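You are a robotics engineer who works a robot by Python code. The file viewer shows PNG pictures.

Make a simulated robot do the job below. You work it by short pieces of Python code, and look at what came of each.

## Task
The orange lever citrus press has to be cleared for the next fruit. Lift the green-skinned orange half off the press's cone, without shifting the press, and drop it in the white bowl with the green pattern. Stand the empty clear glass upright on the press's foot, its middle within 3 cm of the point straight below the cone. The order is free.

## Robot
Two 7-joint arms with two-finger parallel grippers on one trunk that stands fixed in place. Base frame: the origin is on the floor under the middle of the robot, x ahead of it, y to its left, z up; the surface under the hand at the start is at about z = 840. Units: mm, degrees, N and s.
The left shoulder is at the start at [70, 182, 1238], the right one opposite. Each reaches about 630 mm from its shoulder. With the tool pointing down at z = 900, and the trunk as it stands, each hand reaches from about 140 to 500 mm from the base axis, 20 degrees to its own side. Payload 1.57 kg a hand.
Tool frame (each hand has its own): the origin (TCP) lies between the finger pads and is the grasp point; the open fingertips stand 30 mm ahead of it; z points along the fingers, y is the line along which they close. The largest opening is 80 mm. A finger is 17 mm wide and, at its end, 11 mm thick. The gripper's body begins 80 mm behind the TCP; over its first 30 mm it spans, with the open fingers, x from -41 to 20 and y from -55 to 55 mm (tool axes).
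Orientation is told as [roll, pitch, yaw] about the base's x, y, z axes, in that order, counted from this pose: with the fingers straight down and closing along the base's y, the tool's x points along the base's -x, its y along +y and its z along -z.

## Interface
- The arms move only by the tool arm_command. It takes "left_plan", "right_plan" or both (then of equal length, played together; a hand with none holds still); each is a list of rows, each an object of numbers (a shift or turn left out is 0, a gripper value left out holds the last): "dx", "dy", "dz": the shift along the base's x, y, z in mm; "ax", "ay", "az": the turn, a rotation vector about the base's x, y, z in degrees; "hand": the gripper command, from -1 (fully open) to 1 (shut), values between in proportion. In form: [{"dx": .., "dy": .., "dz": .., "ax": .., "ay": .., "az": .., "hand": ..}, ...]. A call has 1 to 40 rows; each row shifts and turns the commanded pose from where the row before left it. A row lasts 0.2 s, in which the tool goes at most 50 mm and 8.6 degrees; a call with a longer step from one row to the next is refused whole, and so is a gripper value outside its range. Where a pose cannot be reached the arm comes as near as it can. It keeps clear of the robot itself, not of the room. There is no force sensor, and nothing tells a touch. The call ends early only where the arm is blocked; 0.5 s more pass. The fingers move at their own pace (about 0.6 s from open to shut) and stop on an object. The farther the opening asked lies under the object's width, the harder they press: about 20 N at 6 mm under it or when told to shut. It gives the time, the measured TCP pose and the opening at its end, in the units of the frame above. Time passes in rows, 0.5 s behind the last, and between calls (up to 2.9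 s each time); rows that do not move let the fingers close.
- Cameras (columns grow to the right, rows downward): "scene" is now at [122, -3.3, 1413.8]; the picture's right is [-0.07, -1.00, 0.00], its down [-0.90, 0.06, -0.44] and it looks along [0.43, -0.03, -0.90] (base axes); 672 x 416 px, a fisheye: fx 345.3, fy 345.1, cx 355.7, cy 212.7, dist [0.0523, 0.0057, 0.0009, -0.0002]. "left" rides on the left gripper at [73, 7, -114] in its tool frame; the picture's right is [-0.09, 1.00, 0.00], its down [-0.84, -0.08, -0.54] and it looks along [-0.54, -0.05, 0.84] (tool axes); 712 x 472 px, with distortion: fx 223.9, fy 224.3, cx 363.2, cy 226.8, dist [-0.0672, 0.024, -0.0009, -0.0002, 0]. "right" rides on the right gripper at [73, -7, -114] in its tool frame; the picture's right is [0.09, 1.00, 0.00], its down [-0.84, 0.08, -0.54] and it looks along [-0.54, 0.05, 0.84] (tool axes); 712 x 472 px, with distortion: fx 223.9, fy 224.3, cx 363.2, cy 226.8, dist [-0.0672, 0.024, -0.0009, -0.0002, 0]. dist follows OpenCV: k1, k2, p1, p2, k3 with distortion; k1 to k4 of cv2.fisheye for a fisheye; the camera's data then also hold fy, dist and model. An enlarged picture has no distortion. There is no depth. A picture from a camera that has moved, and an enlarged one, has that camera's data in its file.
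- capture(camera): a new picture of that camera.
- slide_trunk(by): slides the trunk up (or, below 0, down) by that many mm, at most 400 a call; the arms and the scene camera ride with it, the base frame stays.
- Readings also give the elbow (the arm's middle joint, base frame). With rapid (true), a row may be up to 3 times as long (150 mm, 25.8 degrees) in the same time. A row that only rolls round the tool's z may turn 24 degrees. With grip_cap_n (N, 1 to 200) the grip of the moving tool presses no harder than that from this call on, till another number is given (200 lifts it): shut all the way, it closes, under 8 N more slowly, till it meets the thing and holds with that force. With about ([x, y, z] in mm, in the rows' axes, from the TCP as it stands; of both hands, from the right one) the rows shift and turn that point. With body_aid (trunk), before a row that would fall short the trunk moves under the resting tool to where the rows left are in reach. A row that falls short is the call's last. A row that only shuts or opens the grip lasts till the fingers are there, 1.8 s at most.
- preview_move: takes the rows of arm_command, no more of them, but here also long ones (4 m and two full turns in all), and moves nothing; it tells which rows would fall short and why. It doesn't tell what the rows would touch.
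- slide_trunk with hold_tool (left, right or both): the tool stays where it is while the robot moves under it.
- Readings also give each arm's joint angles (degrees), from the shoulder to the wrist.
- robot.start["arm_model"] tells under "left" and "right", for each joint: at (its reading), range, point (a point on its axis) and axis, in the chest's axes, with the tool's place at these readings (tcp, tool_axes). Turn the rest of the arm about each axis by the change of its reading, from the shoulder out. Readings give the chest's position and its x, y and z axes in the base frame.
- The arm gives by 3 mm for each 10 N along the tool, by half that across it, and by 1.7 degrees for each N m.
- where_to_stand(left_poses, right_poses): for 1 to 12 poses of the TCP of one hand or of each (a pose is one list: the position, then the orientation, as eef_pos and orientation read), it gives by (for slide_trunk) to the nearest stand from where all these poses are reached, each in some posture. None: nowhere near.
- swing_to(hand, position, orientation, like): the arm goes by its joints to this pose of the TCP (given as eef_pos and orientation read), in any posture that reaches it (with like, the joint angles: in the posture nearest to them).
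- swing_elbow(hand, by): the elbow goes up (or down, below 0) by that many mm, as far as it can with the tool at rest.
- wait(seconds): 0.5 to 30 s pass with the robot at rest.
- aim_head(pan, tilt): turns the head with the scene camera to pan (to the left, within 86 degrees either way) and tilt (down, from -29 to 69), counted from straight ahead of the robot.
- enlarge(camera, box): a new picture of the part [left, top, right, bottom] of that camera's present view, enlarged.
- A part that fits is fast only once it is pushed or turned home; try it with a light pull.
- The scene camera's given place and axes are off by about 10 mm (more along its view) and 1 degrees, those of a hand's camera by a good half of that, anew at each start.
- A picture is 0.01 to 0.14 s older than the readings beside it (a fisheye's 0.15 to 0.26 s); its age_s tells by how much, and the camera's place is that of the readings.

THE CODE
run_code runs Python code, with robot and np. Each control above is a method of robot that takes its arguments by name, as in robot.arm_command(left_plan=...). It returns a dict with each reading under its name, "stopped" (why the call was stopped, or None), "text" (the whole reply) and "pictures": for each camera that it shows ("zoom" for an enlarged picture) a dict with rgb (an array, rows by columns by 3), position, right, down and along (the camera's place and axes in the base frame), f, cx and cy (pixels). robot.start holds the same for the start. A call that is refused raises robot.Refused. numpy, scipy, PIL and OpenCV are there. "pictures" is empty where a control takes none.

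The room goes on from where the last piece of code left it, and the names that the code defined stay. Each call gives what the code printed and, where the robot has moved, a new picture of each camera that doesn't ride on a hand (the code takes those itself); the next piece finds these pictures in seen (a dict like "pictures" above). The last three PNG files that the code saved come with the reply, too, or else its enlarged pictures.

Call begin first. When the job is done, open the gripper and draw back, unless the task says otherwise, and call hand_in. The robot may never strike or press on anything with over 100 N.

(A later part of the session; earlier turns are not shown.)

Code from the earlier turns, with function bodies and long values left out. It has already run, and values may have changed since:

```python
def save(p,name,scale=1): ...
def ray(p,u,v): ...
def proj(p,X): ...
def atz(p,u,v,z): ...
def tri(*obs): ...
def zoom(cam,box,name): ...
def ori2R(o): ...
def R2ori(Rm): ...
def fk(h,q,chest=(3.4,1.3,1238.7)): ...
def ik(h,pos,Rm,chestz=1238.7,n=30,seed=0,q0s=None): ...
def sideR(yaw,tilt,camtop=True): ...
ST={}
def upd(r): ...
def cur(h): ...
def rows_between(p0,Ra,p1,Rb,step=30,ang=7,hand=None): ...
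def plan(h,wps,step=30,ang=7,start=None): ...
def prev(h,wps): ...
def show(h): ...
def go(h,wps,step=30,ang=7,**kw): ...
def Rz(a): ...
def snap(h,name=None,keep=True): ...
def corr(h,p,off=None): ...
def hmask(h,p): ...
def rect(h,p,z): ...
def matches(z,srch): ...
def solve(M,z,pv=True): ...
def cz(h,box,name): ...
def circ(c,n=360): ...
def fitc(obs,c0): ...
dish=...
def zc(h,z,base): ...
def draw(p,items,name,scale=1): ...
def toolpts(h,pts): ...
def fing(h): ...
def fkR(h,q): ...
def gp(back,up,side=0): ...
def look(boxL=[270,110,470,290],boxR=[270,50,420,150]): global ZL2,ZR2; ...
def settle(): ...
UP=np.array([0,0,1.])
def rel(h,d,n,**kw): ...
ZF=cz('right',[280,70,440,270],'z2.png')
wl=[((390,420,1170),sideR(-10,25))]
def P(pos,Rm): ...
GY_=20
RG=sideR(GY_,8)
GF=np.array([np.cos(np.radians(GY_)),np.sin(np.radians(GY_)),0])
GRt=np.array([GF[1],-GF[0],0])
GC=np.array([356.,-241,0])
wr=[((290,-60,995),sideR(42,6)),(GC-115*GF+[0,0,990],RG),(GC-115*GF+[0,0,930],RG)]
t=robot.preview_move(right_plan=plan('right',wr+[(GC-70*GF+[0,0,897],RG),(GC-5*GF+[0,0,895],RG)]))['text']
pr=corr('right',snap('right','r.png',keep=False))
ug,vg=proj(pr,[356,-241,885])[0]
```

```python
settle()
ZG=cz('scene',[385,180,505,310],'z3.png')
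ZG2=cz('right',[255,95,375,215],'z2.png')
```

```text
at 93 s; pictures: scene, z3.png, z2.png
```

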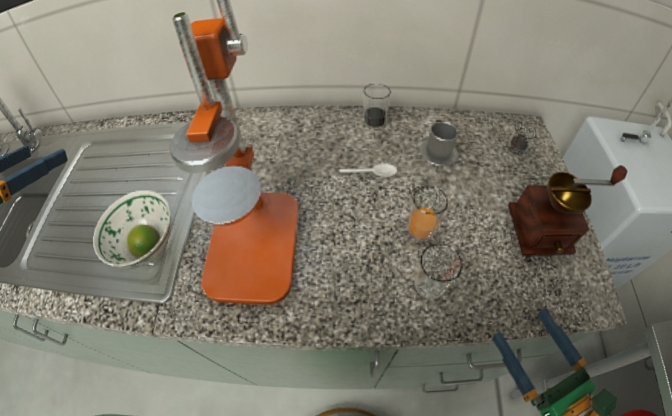

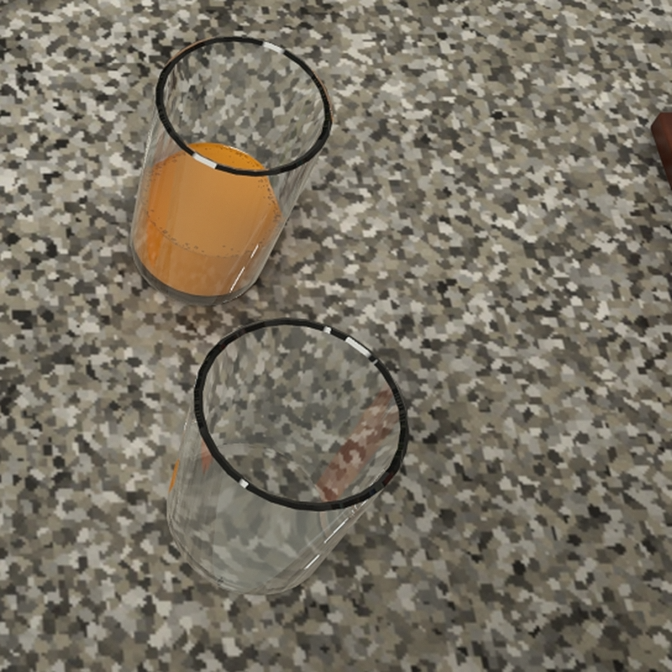

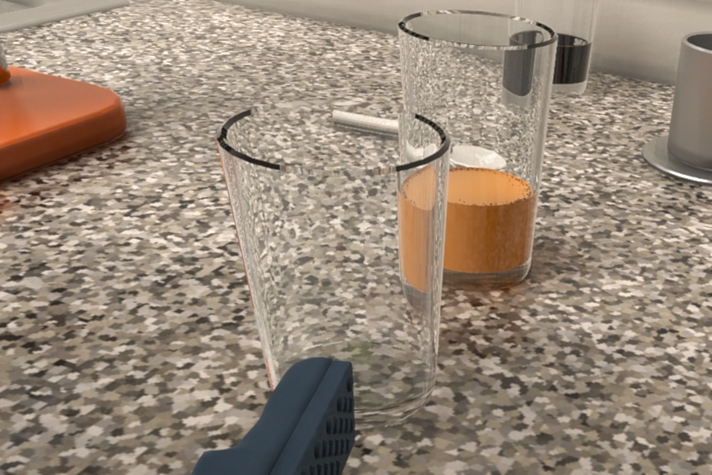

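```python
gl=fitc([(ZG,[(198,400),(222,346),(285,322),(360,346),(404,425),(385,482),(320,507),(244,484)]),(ZG2,[(222,137),(235,118),(240,156),(278,167),(398,169),(432,160),(446,143),(435,124)])],(390,-160,930,35))
for p,pts in [(ZG,[(167,515),(190,568),(250,595),(295,582)]),(ZG2,[(370,422),(410,412),(435,385)])]:
    print([np.linalg.norm(atz(p,u,v,841)[:2]-gl[:2]).round(1) for u,v in pts])
jg=fitc([(ZG,[(159,95),(185,52),(240,39),(300,66),(329,118),(305,160),(255,173),(203,161)]),(ZG2,[(400,25),(430,12),(520,19),(556,38),(520,47),(440,40)])],(500,-150,939,33))
```

```text
[ 381.2 -156.7  931.    33.4] px [1.1 0.6 1.1 0.5 2.  0.6 0.1 1.9 3.  0.6 0.8 1.5 0.1 2.5 2.1 2.5]
[np.float64(29.3), np.float64(29.4), np.float64(28.5), np.float64(27.6)]
[np.float64(24.2), np.float64(26.9), np.float64(30.5)]
[ 497.8 -150.9  941.3   30.2] px [0.8 0.3 0.5 2.5 0.6 0.7 0.6 1.  1.3 0.4 0.1 6.  0.5 1.7]
at 93 s; pictures: none, as the robot has not moved
```

```python
GC=np.array([381.2,-156.7,0])
wr=[(GC-125*GF+[0,0,925],RG),(GC-100*GF+[0,0,900],RG)]
t=robot.preview_move(right_plan=plan('right',wr+[(GC-5*GF+[0,0,895],RG)]))['text'];print(t)
if 'every row' in t: go('right',wr,step=15,ang=5);settle()
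def lookg(box=[270,100,460,280]):
    global ZG2
    ZG2=cz('right',box,'z2.png')
    draw(ZG2,[(circ(gl,60),(255,0,0)),(circ([gl[0],gl[1],841,29],60),(0,0,255)),(fing('right'),(255,255,0))],'z2.png',2)
lookg()
```

```text
every row is in reach
right t 95.7 [ 287.8 -191.2  899.6] z [0.931, 0.337, -0.139] x [0.131, 0.046, 0.99] w 80.0 q [5.6, 59.4, -92.4, 94.2, -99.1, -70.0, -33.6] elb [81.9, -359.7, 1109.3] chest 1239.0 stopped None
at 96 s; pictures: scene, z2.png
```

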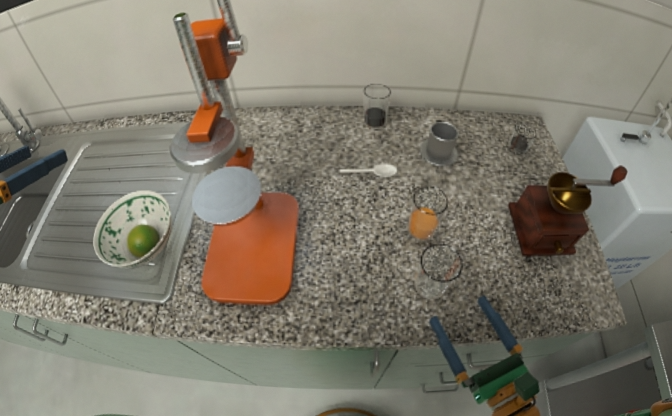

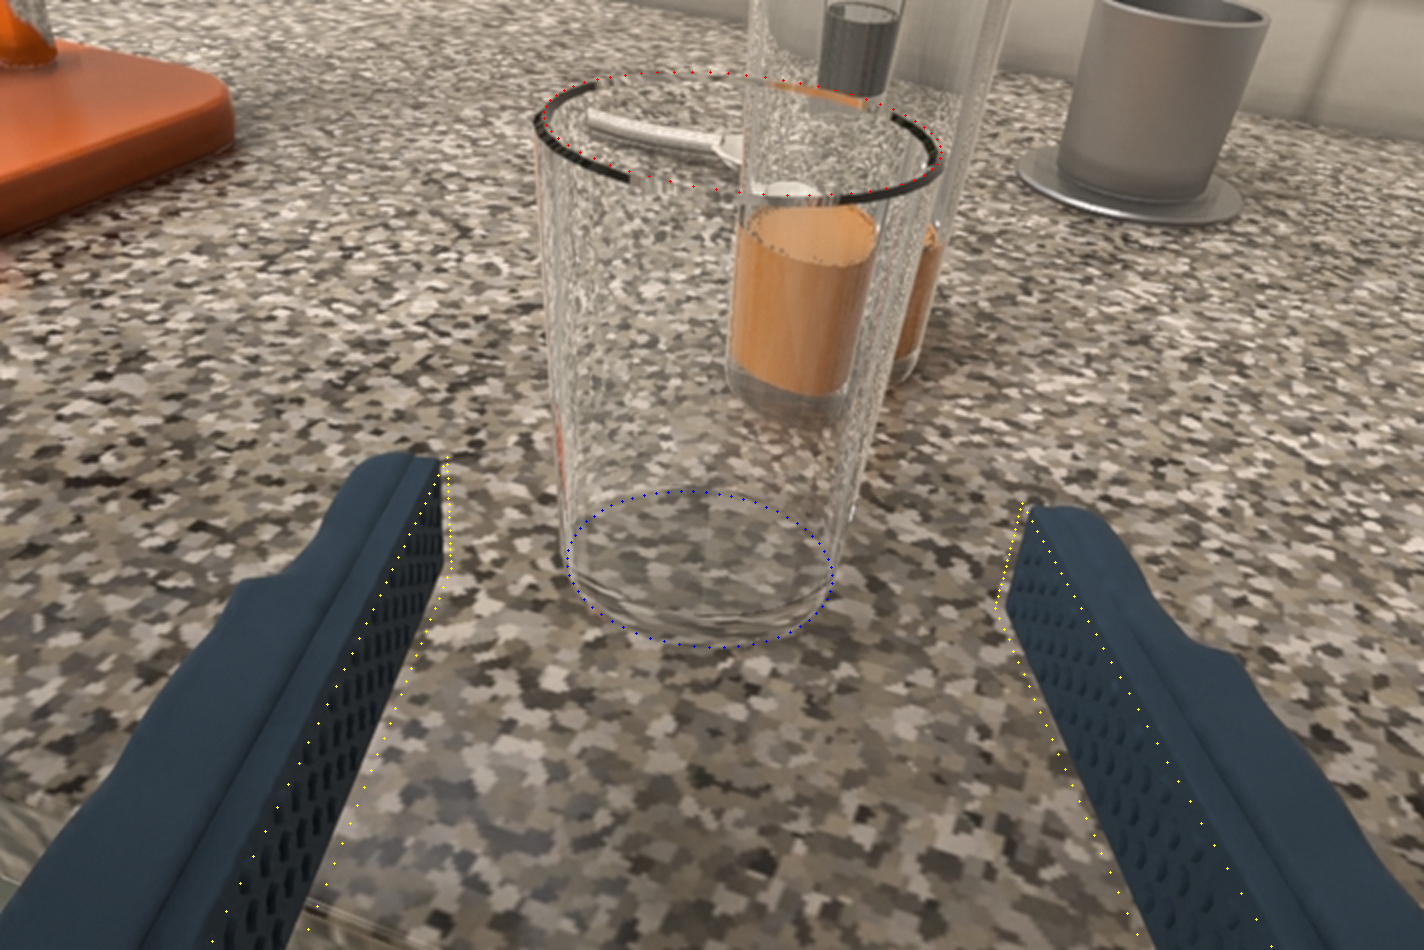

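```python
rel('right',50*GF-2*UP-0.3*GRt,6)
lookg([260,100,470,290])
```

```text
right t 98.2 [ 334.9 -174.8  898.5] z [0.931, 0.335, -0.143] x [0.135, 0.047, 0.99] w 80.0 q [11.6, 55.3, -88.8, 92.3, -94.7, -61.3, -35.0] elb [98.1, -349.5, 1100.4] chest 1239.0 stopped None
at 98 s; pictures: scene, z2.png
```

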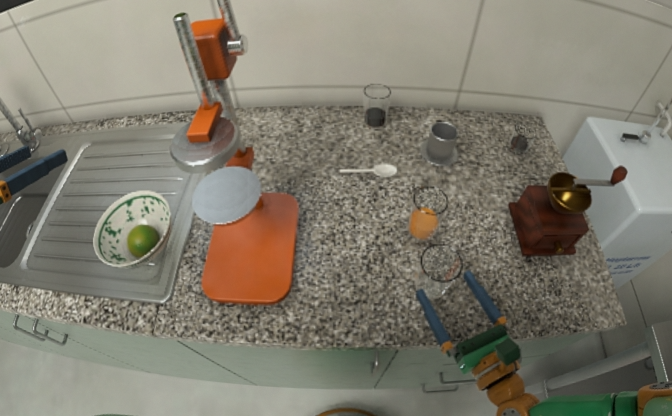

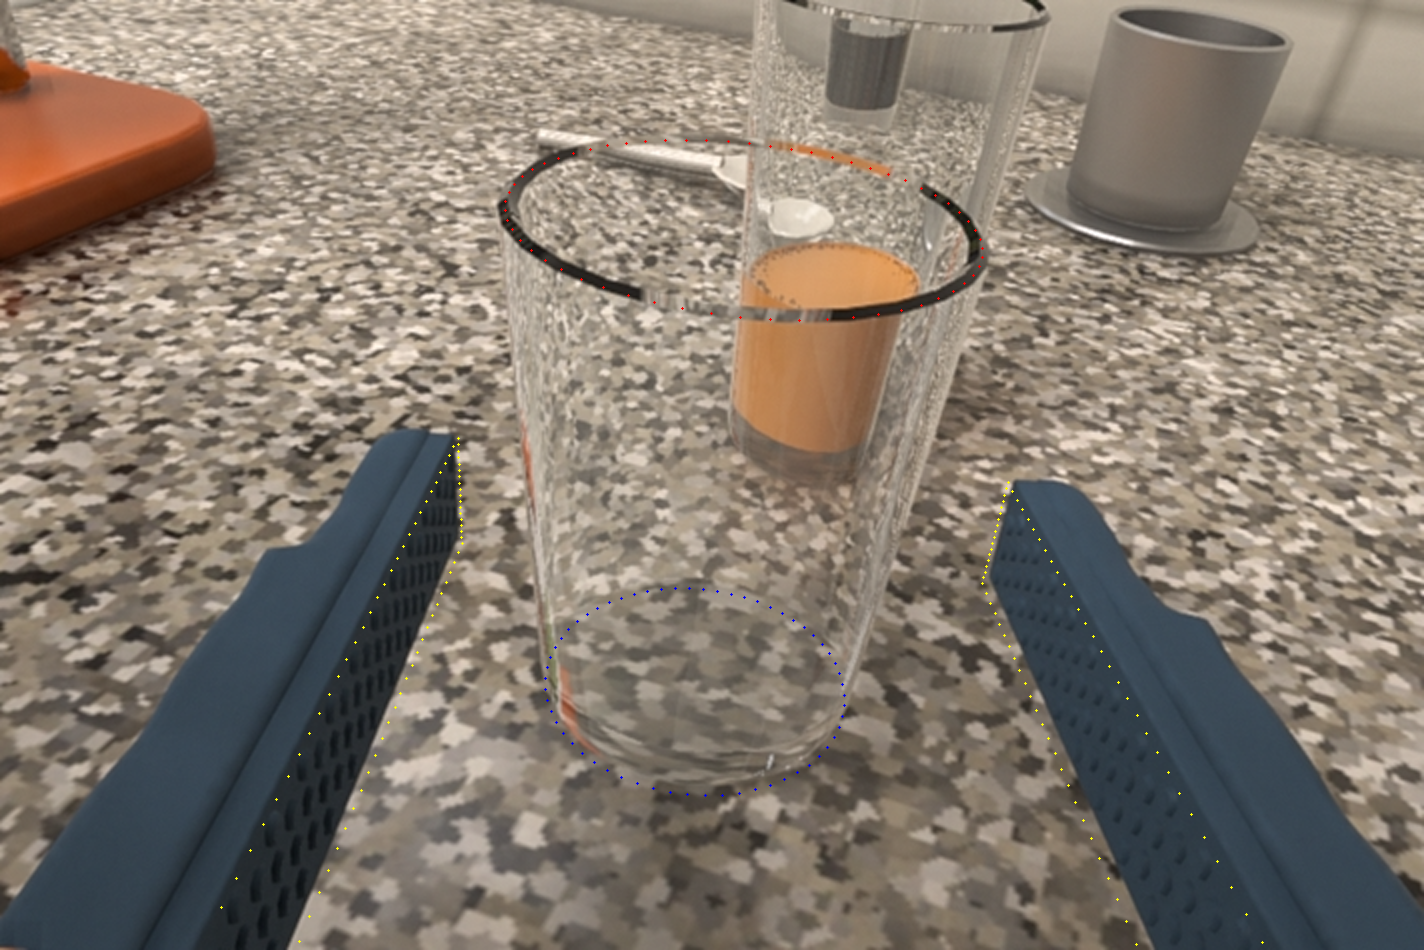

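```python
rel('right',45*GF-1*UP-1.0*GRt,6)
lookg([250,110,480,310])
```

```text
right t 100.3 [ 377.5 -157.3  897.2] z [0.931, 0.337, -0.143] x [0.135, 0.047, 0.99] w 80.0 q [16.8, 50.1, -86.0, 88.1, -91.3, -54.4, -36.0] elb [113.6, -335.4, 1087.8] chest 1239.0 stopped None
at 100 s; pictures: scene, z2.png
```

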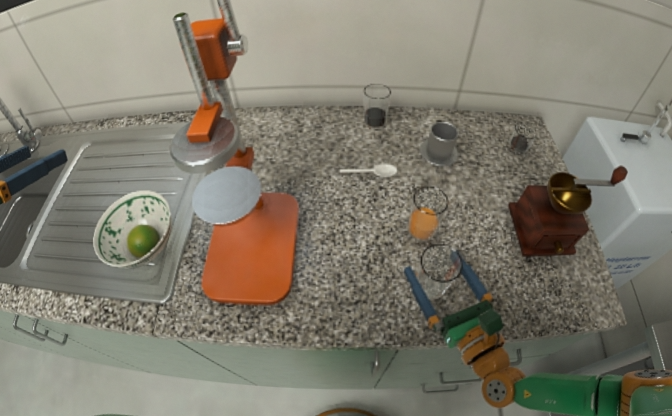

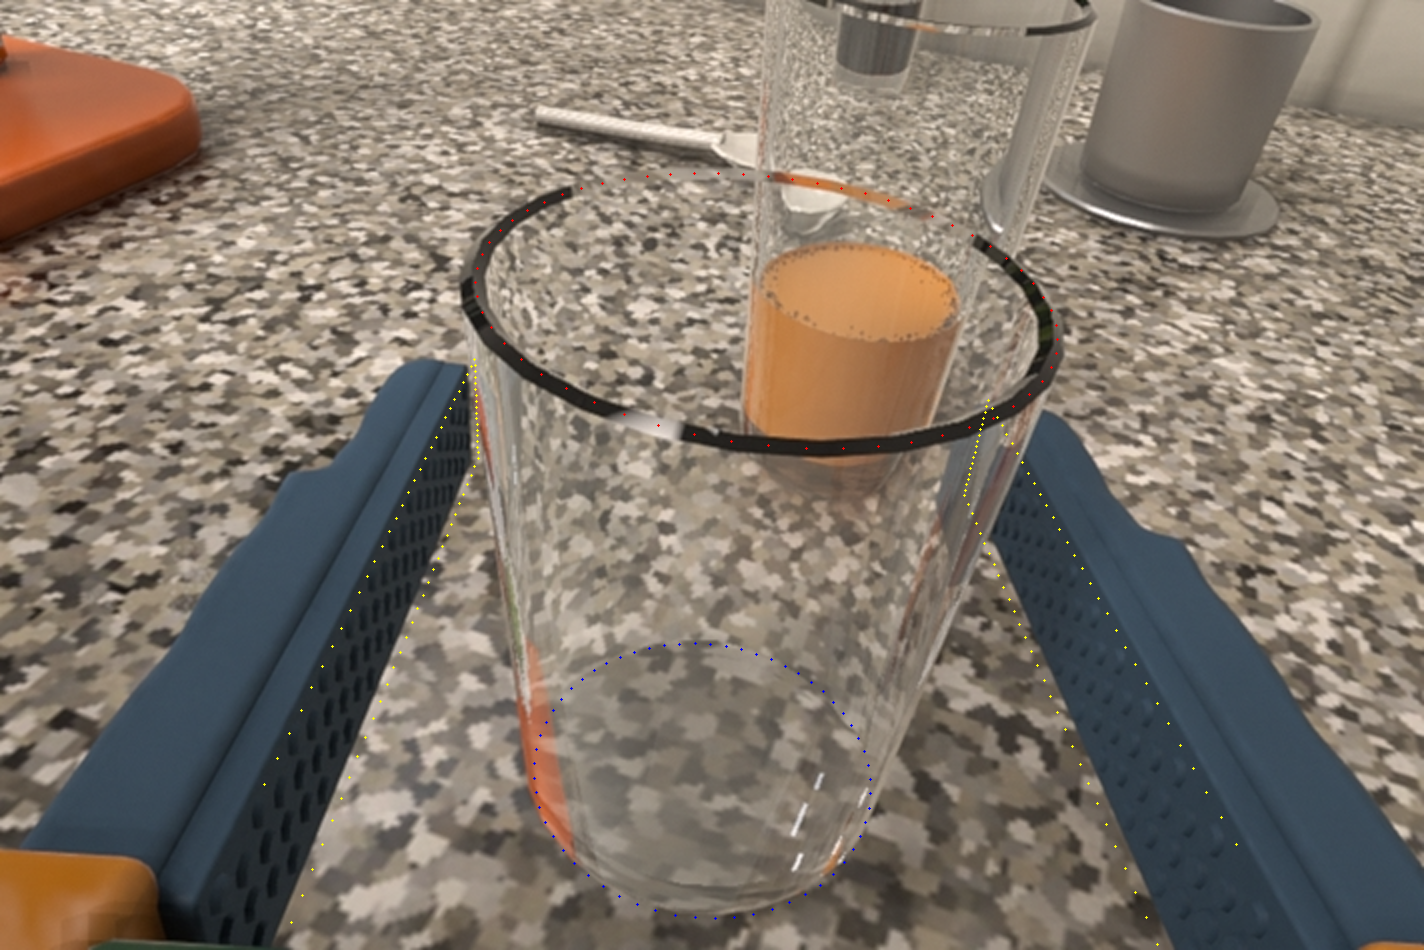

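```python
r=upd(robot.arm_command(right_plan=[{'hand':1},{},{}],grip_cap_n=12));settle();show('right')
pg,Rg=cur('right')
rimT=(circ(gl,60)-pg)@Rg;baseT=(circ([gl[0],gl[1],841,29],60)-pg)@Rg;cT=(np.array([gl[0],gl[1],841])-pg)@Rg
print(cT)
if 58<ST['right_width']<72: rel('right',30*UP,6)
def lookh(box=[250,110,480,310]):
    global ZG2
    ZG2=cz('right',box,'z2.png')
    draw(ZG2,[(toolpts('right',rimT),(255,0,0)),(toolpts('right',baseT),(0,0,255))],'z2.png',2)
lookh()
```

```text
right t 102.2 [ 378.  -157.1  897. ] z [0.931, 0.337, -0.137] x [0.129, 0.049, 0.991] w 66.6 q [16.8, 50.0, -86.0, 88.0, -91.5, -54.5, -36.0] elb [116.4, -337.3, 1086.7] chest 1237.1 stopped None
[-55.    0.6  10.8]
right t 104.3 [ 376.6 -157.3  927.4] z [0.931, 0.337, -0.139] x [0.13, 0.05, 0.99] w 66.6 q [16.8, 56.0, -84.0, 99.7, -86.6, -52.6, -43.2] elb [113.6, -350.3, 1106.1] chest 1237.1 stopped None
at 104 s; pictures: scene, z2.png
```

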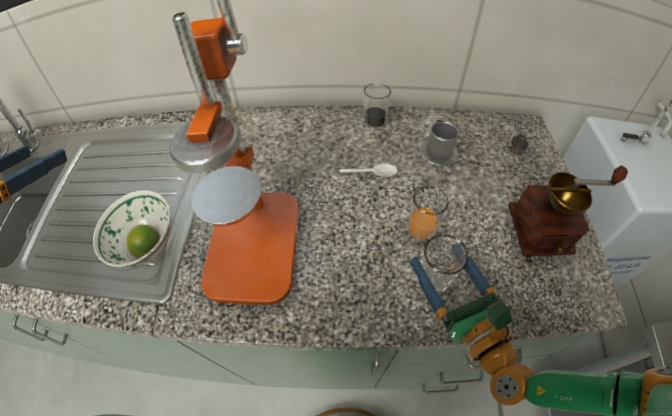

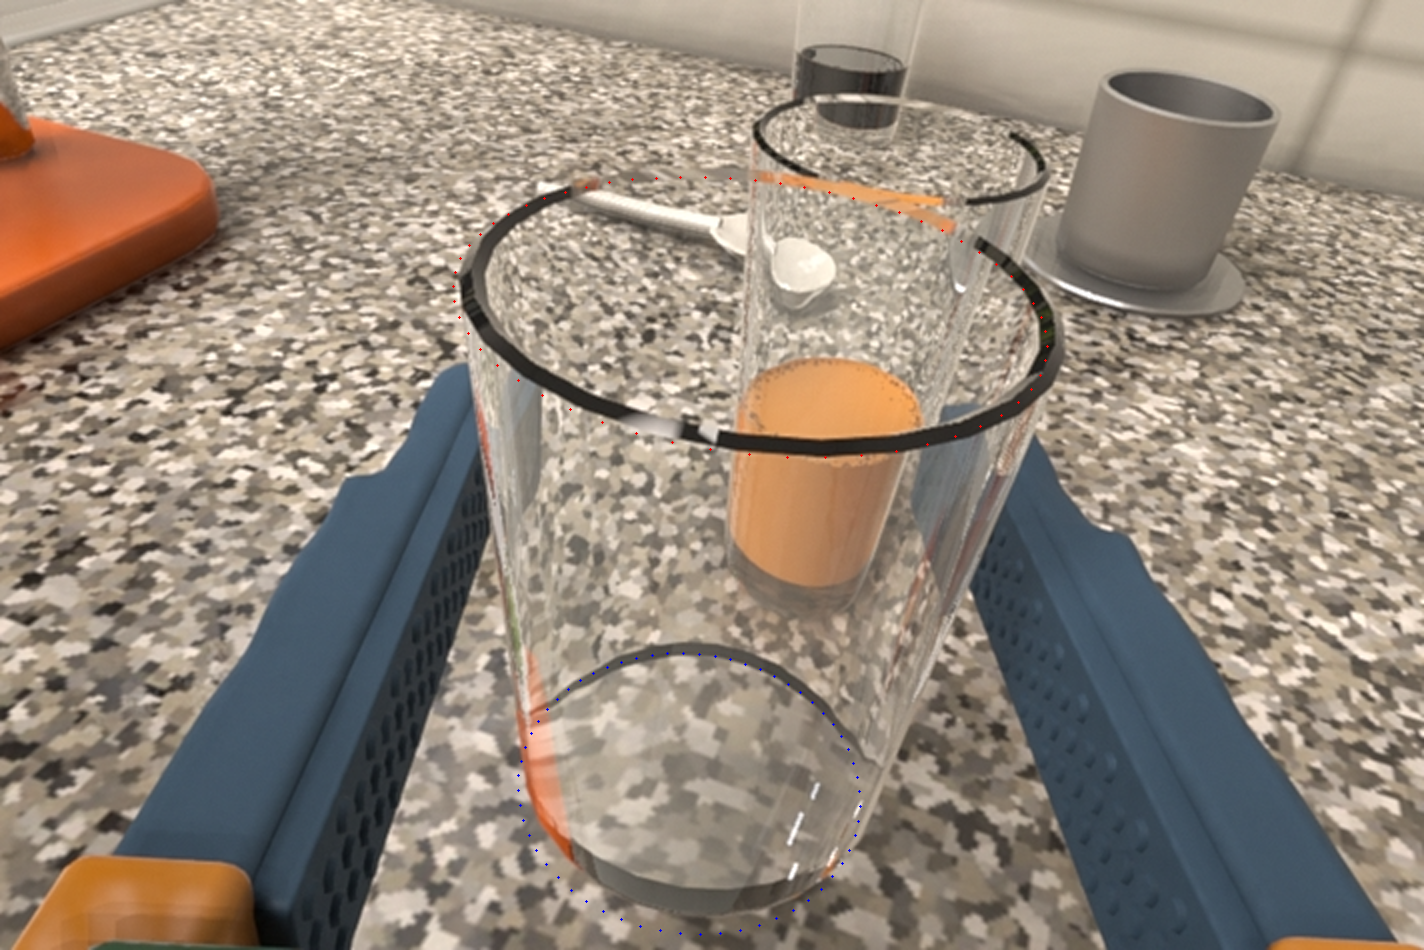

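```python
p0,Rm0=cur('right')
RP=Rz(25)@Rg
PF=np.array([np.cos(np.radians(45)),np.sin(np.radians(45)),0])
wr=[((365,-70,930),Rz(12)@Rg),((350,20,930),RP)]
t=robot.preview_move(right_plan=plan('right',wr))['text'];print(t)
if 'every row' in t:
    go('right',wr,step=15,ang=3)
    r=upd(robot.slide_trunk(by=-100,hold_tool='right'));print(r['stopped']);settle();show('right');show('left')
TG=np.array([450,178.7,856+12.])-RP@cT;print(TG)
wr=[(TG-110*PF,RP),(TG,RP),(TG-[0,0,13],RP),(TG-[0,0,13]-110*PF,RP)]
print(robot.preview_move(right_plan=plan('right',wr))['text'])
wl=[((350,370,1020),sideR(-40,10)),((345,345,975),sideR(-55,0))]
print(robot.preview_move(left_plan=plan('left',wl))['text'])
lookh()
```

```text
every row is in reach
right t 107.4 [350.6  21.  930.3] z [0.699, 0.702, -0.139] x [0.099, 0.097, 0.99] w 66.6 q [24.7, 35.9, -89.3, 96.5, -88.0, -34.7, -54.3] elb [147.7, -293.5, 1066.2] chest 1237.1 stopped None
None
right t 110.0 [349.9  20.4 929.3] z [0.699, 0.702, -0.139] x [0.1, 0.097, 0.99] w 66.6 q [35.3, 45.8, -89.3, 126.2, -50.4, -38.6, -87.9] elb [168.4, -322.3, 1001.3] chest 1140.3 stopped None
left t 110.0 [ 390.1  420.2 1070.5] z [0.896, -0.153, -0.418] x [0.412, -0.07, 0.909] w 80.1 q [8.3, 132.2, -53.9, 101.5, 56.7, 36.0, -123.2] elb [62.7, 356.4, 1274.6] chest 1140.3 stopped None
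[447.3 177.  924. ]
every row is in reach
every row is in reach
at 110 s; pictures: scene, z2.png
```

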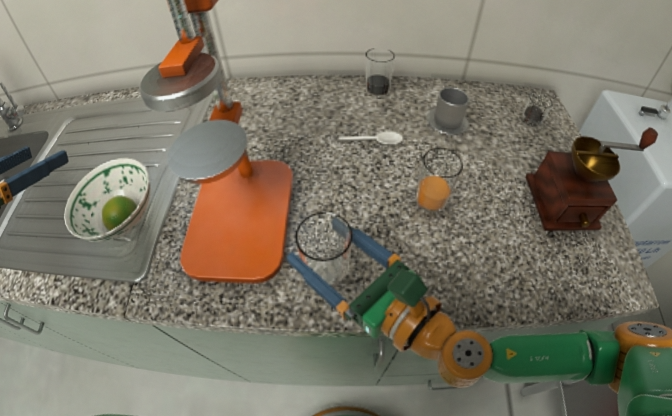

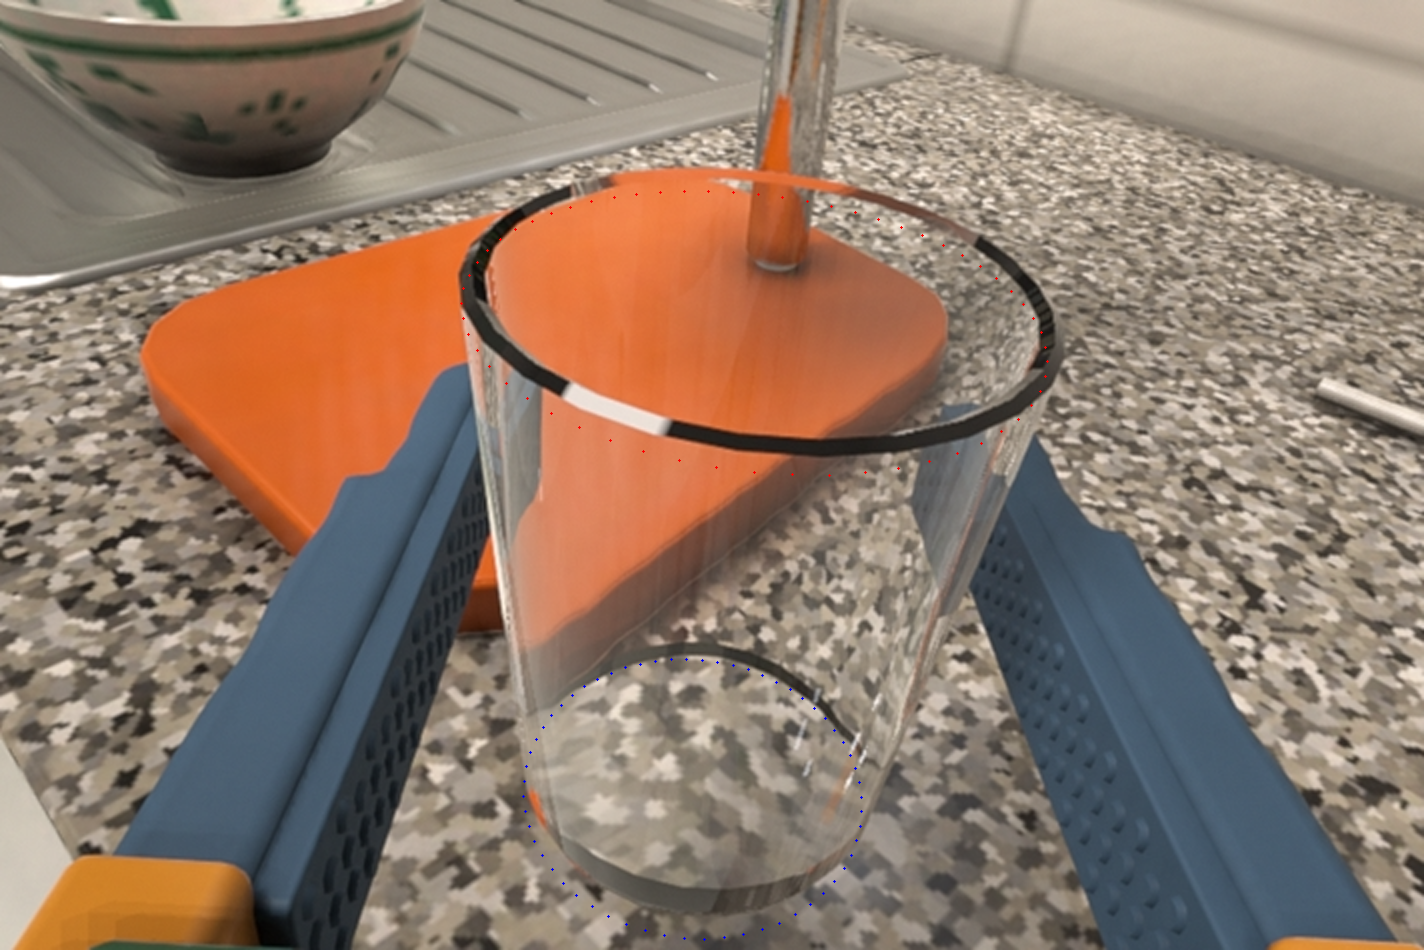

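```python
go('left',[((350,370,1030),sideR(-40,10)),((345,345,985),sideR(-55,0))],step=20,ang=5)
go('right',[(TG-110*PF+[0,0,1],RP)],step=12,ang=3);settle()
pl=corr('left',snap('left','l.png',keep=False));uu,vv=proj(pl,[420,150,920])[0];print(uu,vv)
def lookL():
    global ZL3
    ZL3=cz('left',[int(uu-90),int(vv-80),int(uu+90),int(vv+70)],'z1.png')
    draw(ZL3,[(toolpts('right',rimT),(255,0,0)),(toolpts('right',baseT),(0,0,255)),(circ(dish,60),(255,0,0)),(circ([450,178.7,856,30],40),(0,255,0))],'z1.png',2)
lookL()
```

```text
left t 112.8 [344.4 344.8 985.9] z [0.574, -0.819, -0.002] x [-0.001, -0.003, 1.0] w 80.1 q [14.6, 79.8, -48.7, 51.5, 13.0, 91.6, -122.9] elb [101.1, 396.2, 1091.1] chest 1140.3 stopped None
right t 114.5 [370.4 100.7 924.5] z [0.695, 0.707, -0.132] x [0.09, 0.097, 0.991] w 66.6 q [39.0, 23.8, -89.9, 111.0, -42.2, -43.0, -95.2] elb [200.7, -250.2, 978.9] chest 1140.6 stopped None
403.30948695497295 188.68644939534084
at 115 s; pictures: scene, l.png, z1.png
```

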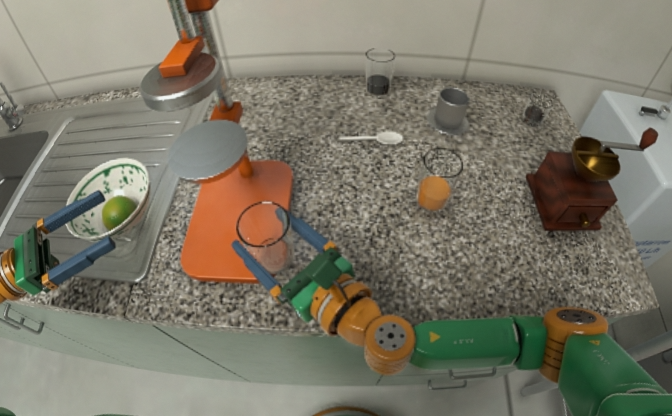

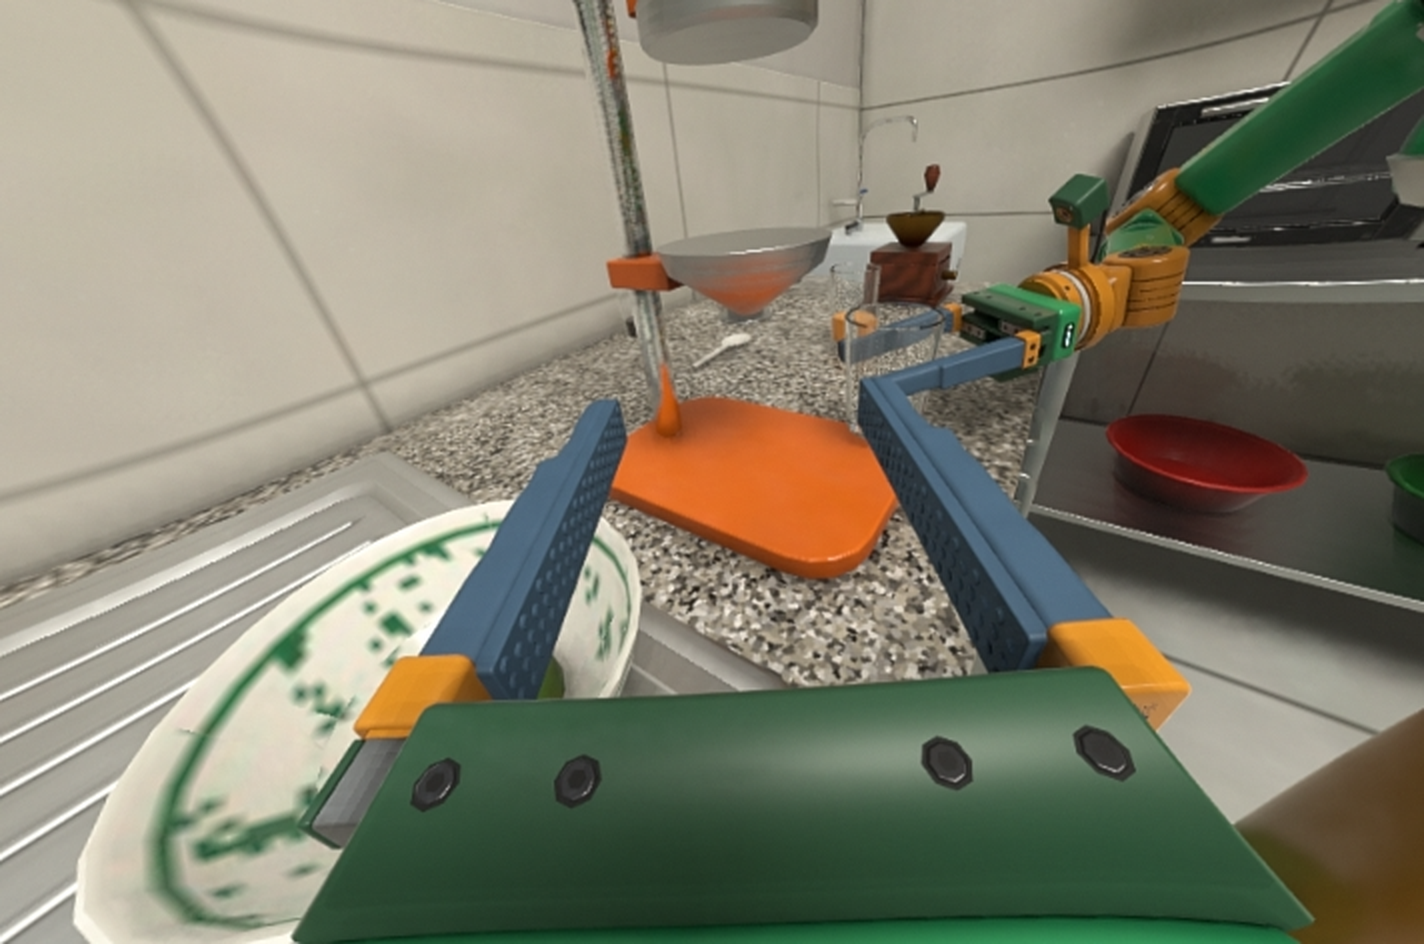

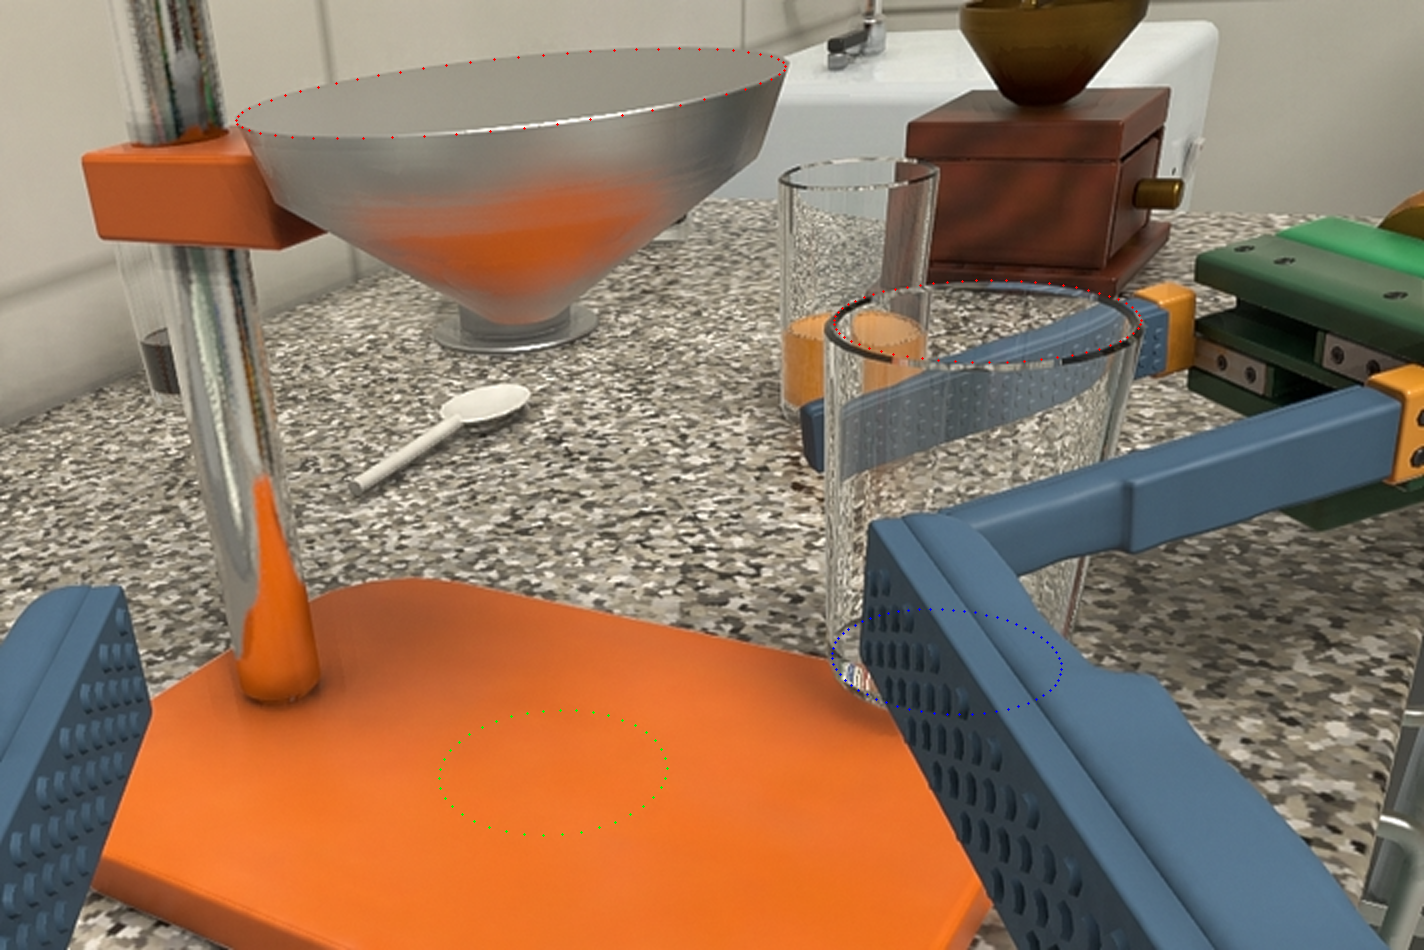

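```python
for p,(a,b) in ((ZL3,(140,351.5)),(ZF,(429.5,297))):
    o,d=ray(p,a,b);c=np.array([544.6,178.3]);s=(np.linalg.norm(c-o[:2])-9)/np.linalg.norm(d[:2]);print(o+s*d)
print('post',tri((ZL3,140,343),(ZF,429.5,290)))
rel('right',75*PF,8)
pl=corr('left',snap('left',keep=False))
ZL3=cz('left',[320,60,540,270],'z1.png')
draw(ZL3,[(toolpts('right',rimT),(255,0,0)),(toolpts('right',baseT),(0,0,255)),(circ(dish,60),(255,0,0)),(circ([450,178.7,856,30],40),(0,255,0))],'z1.png',2)
_=snap('right','r.png',keep=False)
```

```text
[539.2 185.6 856.8]
[539.  170.9 859.5]
post (array([545.7, 178.9, 859.4]), [1.9, 1.9])
right t 117.6 [422.4 155.  924.9] z [0.697, 0.704, -0.134] x [0.091, 0.099, 0.991] w 66.6 q [45.0, 8.4, -86.7, 88.5, -38.0, -35.2, -92.8] elb [224.1, -192.2, 981.7] chest 1140.6 stopped None
at 118 s; pictures: scene, z1.png, r.png
```

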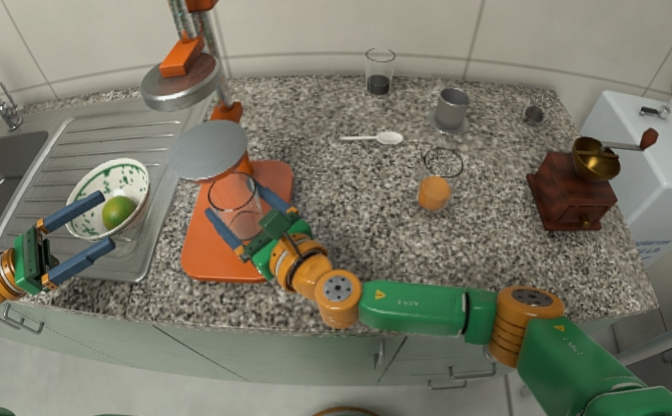

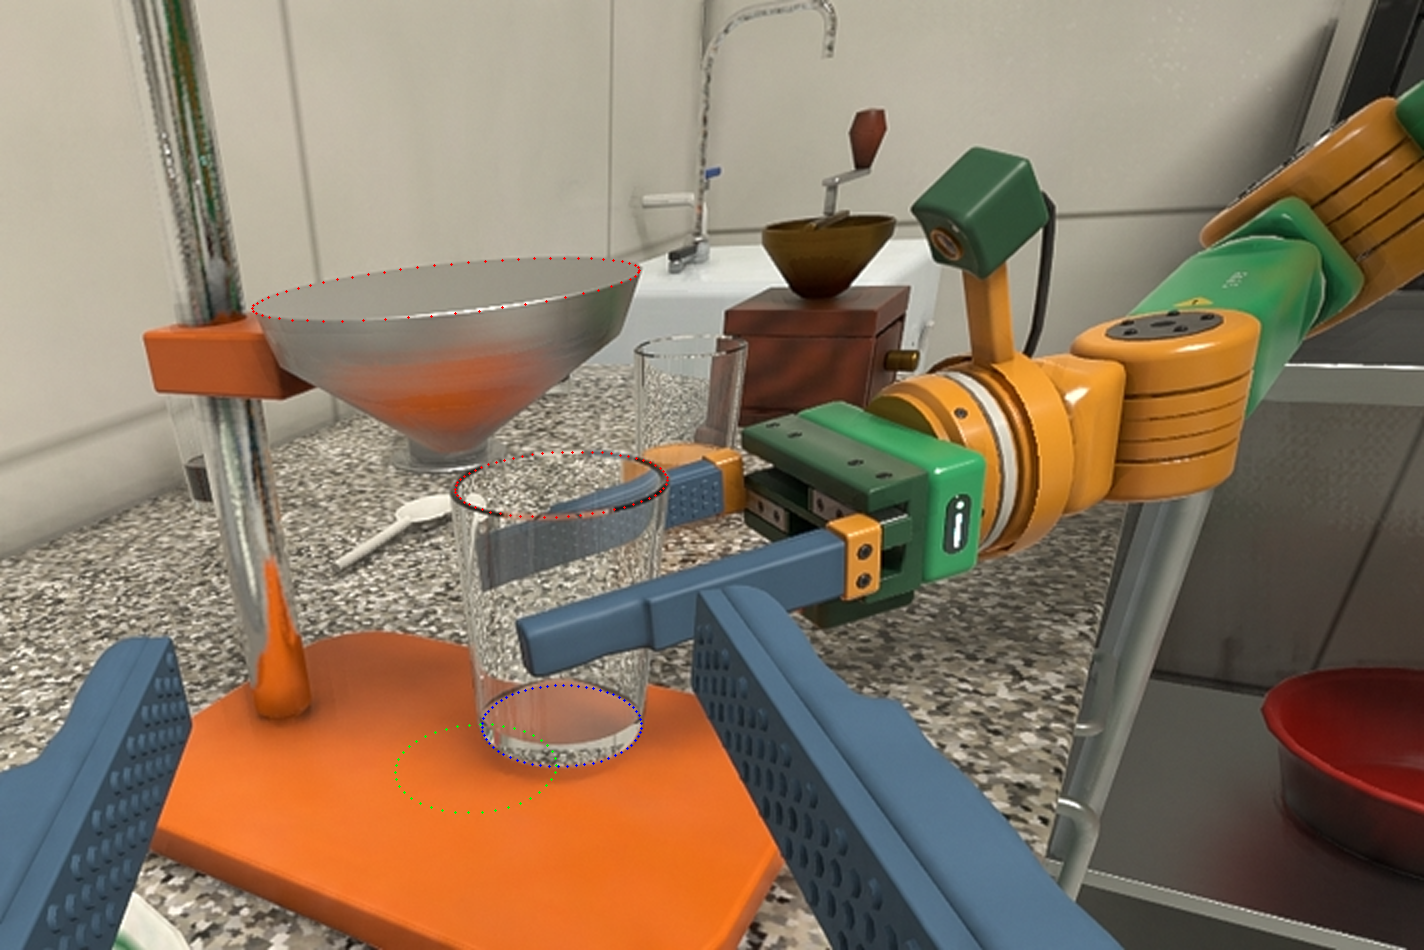

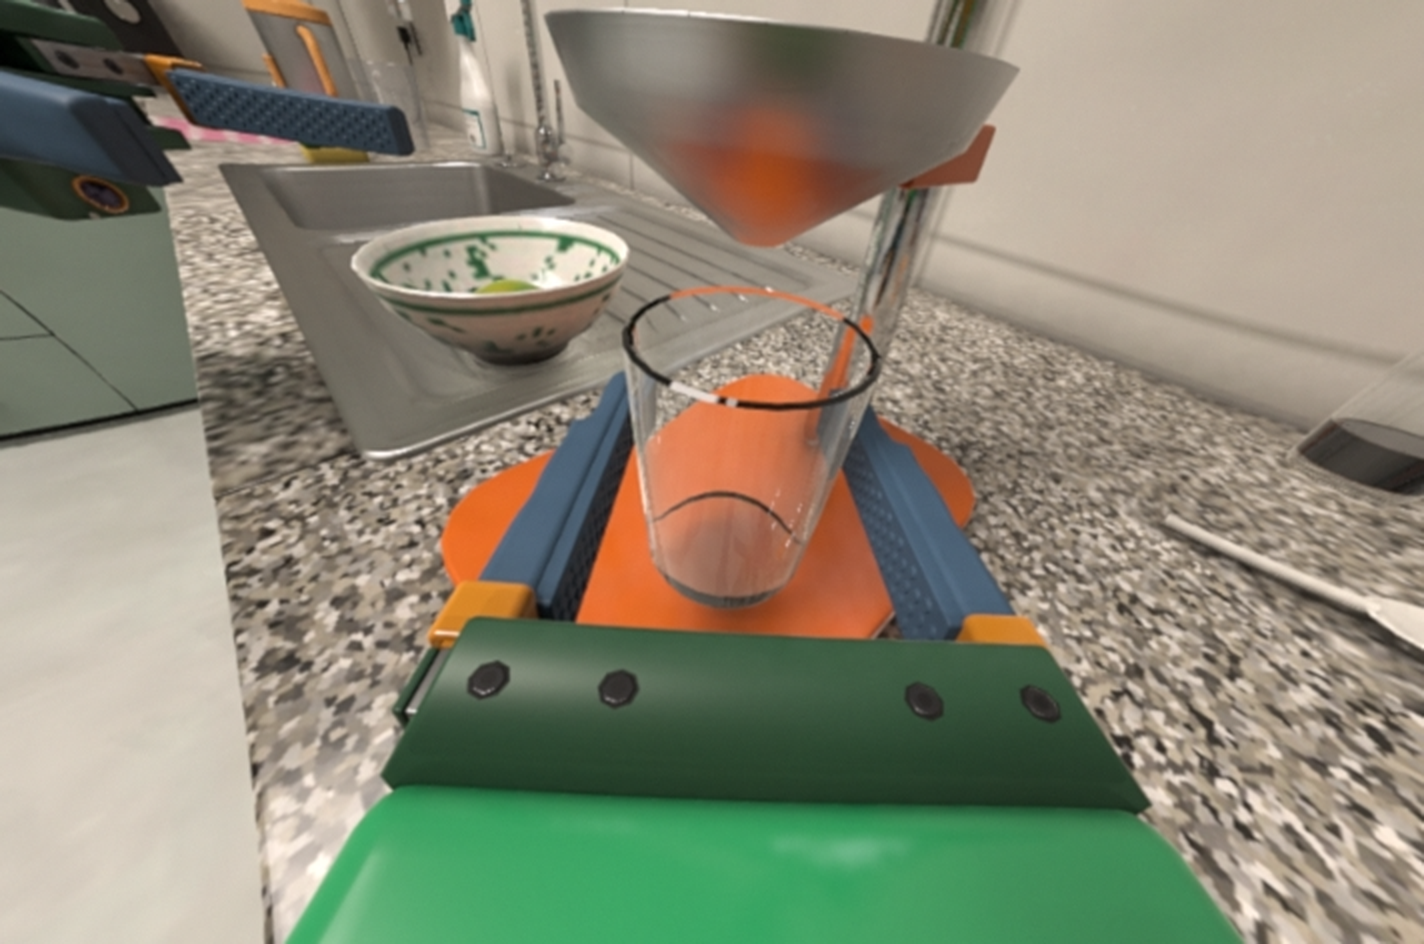

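```python
def gbase(): return toolpts('right',[cT])[0]
print(gbase())
d=np.array([450,178.7,0])-gbase();d[2]=0
rel('right',d,5);print(gbase())
rel('right',np.array([0,0,860-gbase()[2]]),4);print(gbase())
def lookP():
    global ZL3,ZG2
    ZL3=cz('left',[335,140,435,255],'z1.png')
    draw(ZL3,[(toolpts('right',baseT),(0,0,255)),(circ([450,178.7,857,30],40),(0,255,0))],'z1.png',2)
    ZG2=cz('right',[290,130,450,320],'z2.png');save(ZG2,'z2.png',2)
lookP();ref=ZG2['rgb'].copy()
```

```text
[425.4 156.8 868.9]
right t 119.5 [447.  175.4 925.9] z [0.697, 0.704, -0.134] x [0.091, 0.099, 0.991] w 66.6 q [47.0, 0.9, -84.7, 75.3, -39.4, -29.4, -89.8] elb [229.8, -161.9, 993.8] chest 1140.6 stopped None
[450.  177.2 869.9]
right t 121.1 [447.9 175.4 915.1] z [0.697, 0.704, -0.134] x [0.092, 0.098, 0.991] w 66.6 q [45.0, -0.2, -83.6, 72.0, -44.0, -27.3, -87.2] elb [226.4, -159.2, 988.1] chest 1140.6 stopped None
[450.8 177.2 859.1]
at 121 s; pictures: scene, z1.png, z2.png
```

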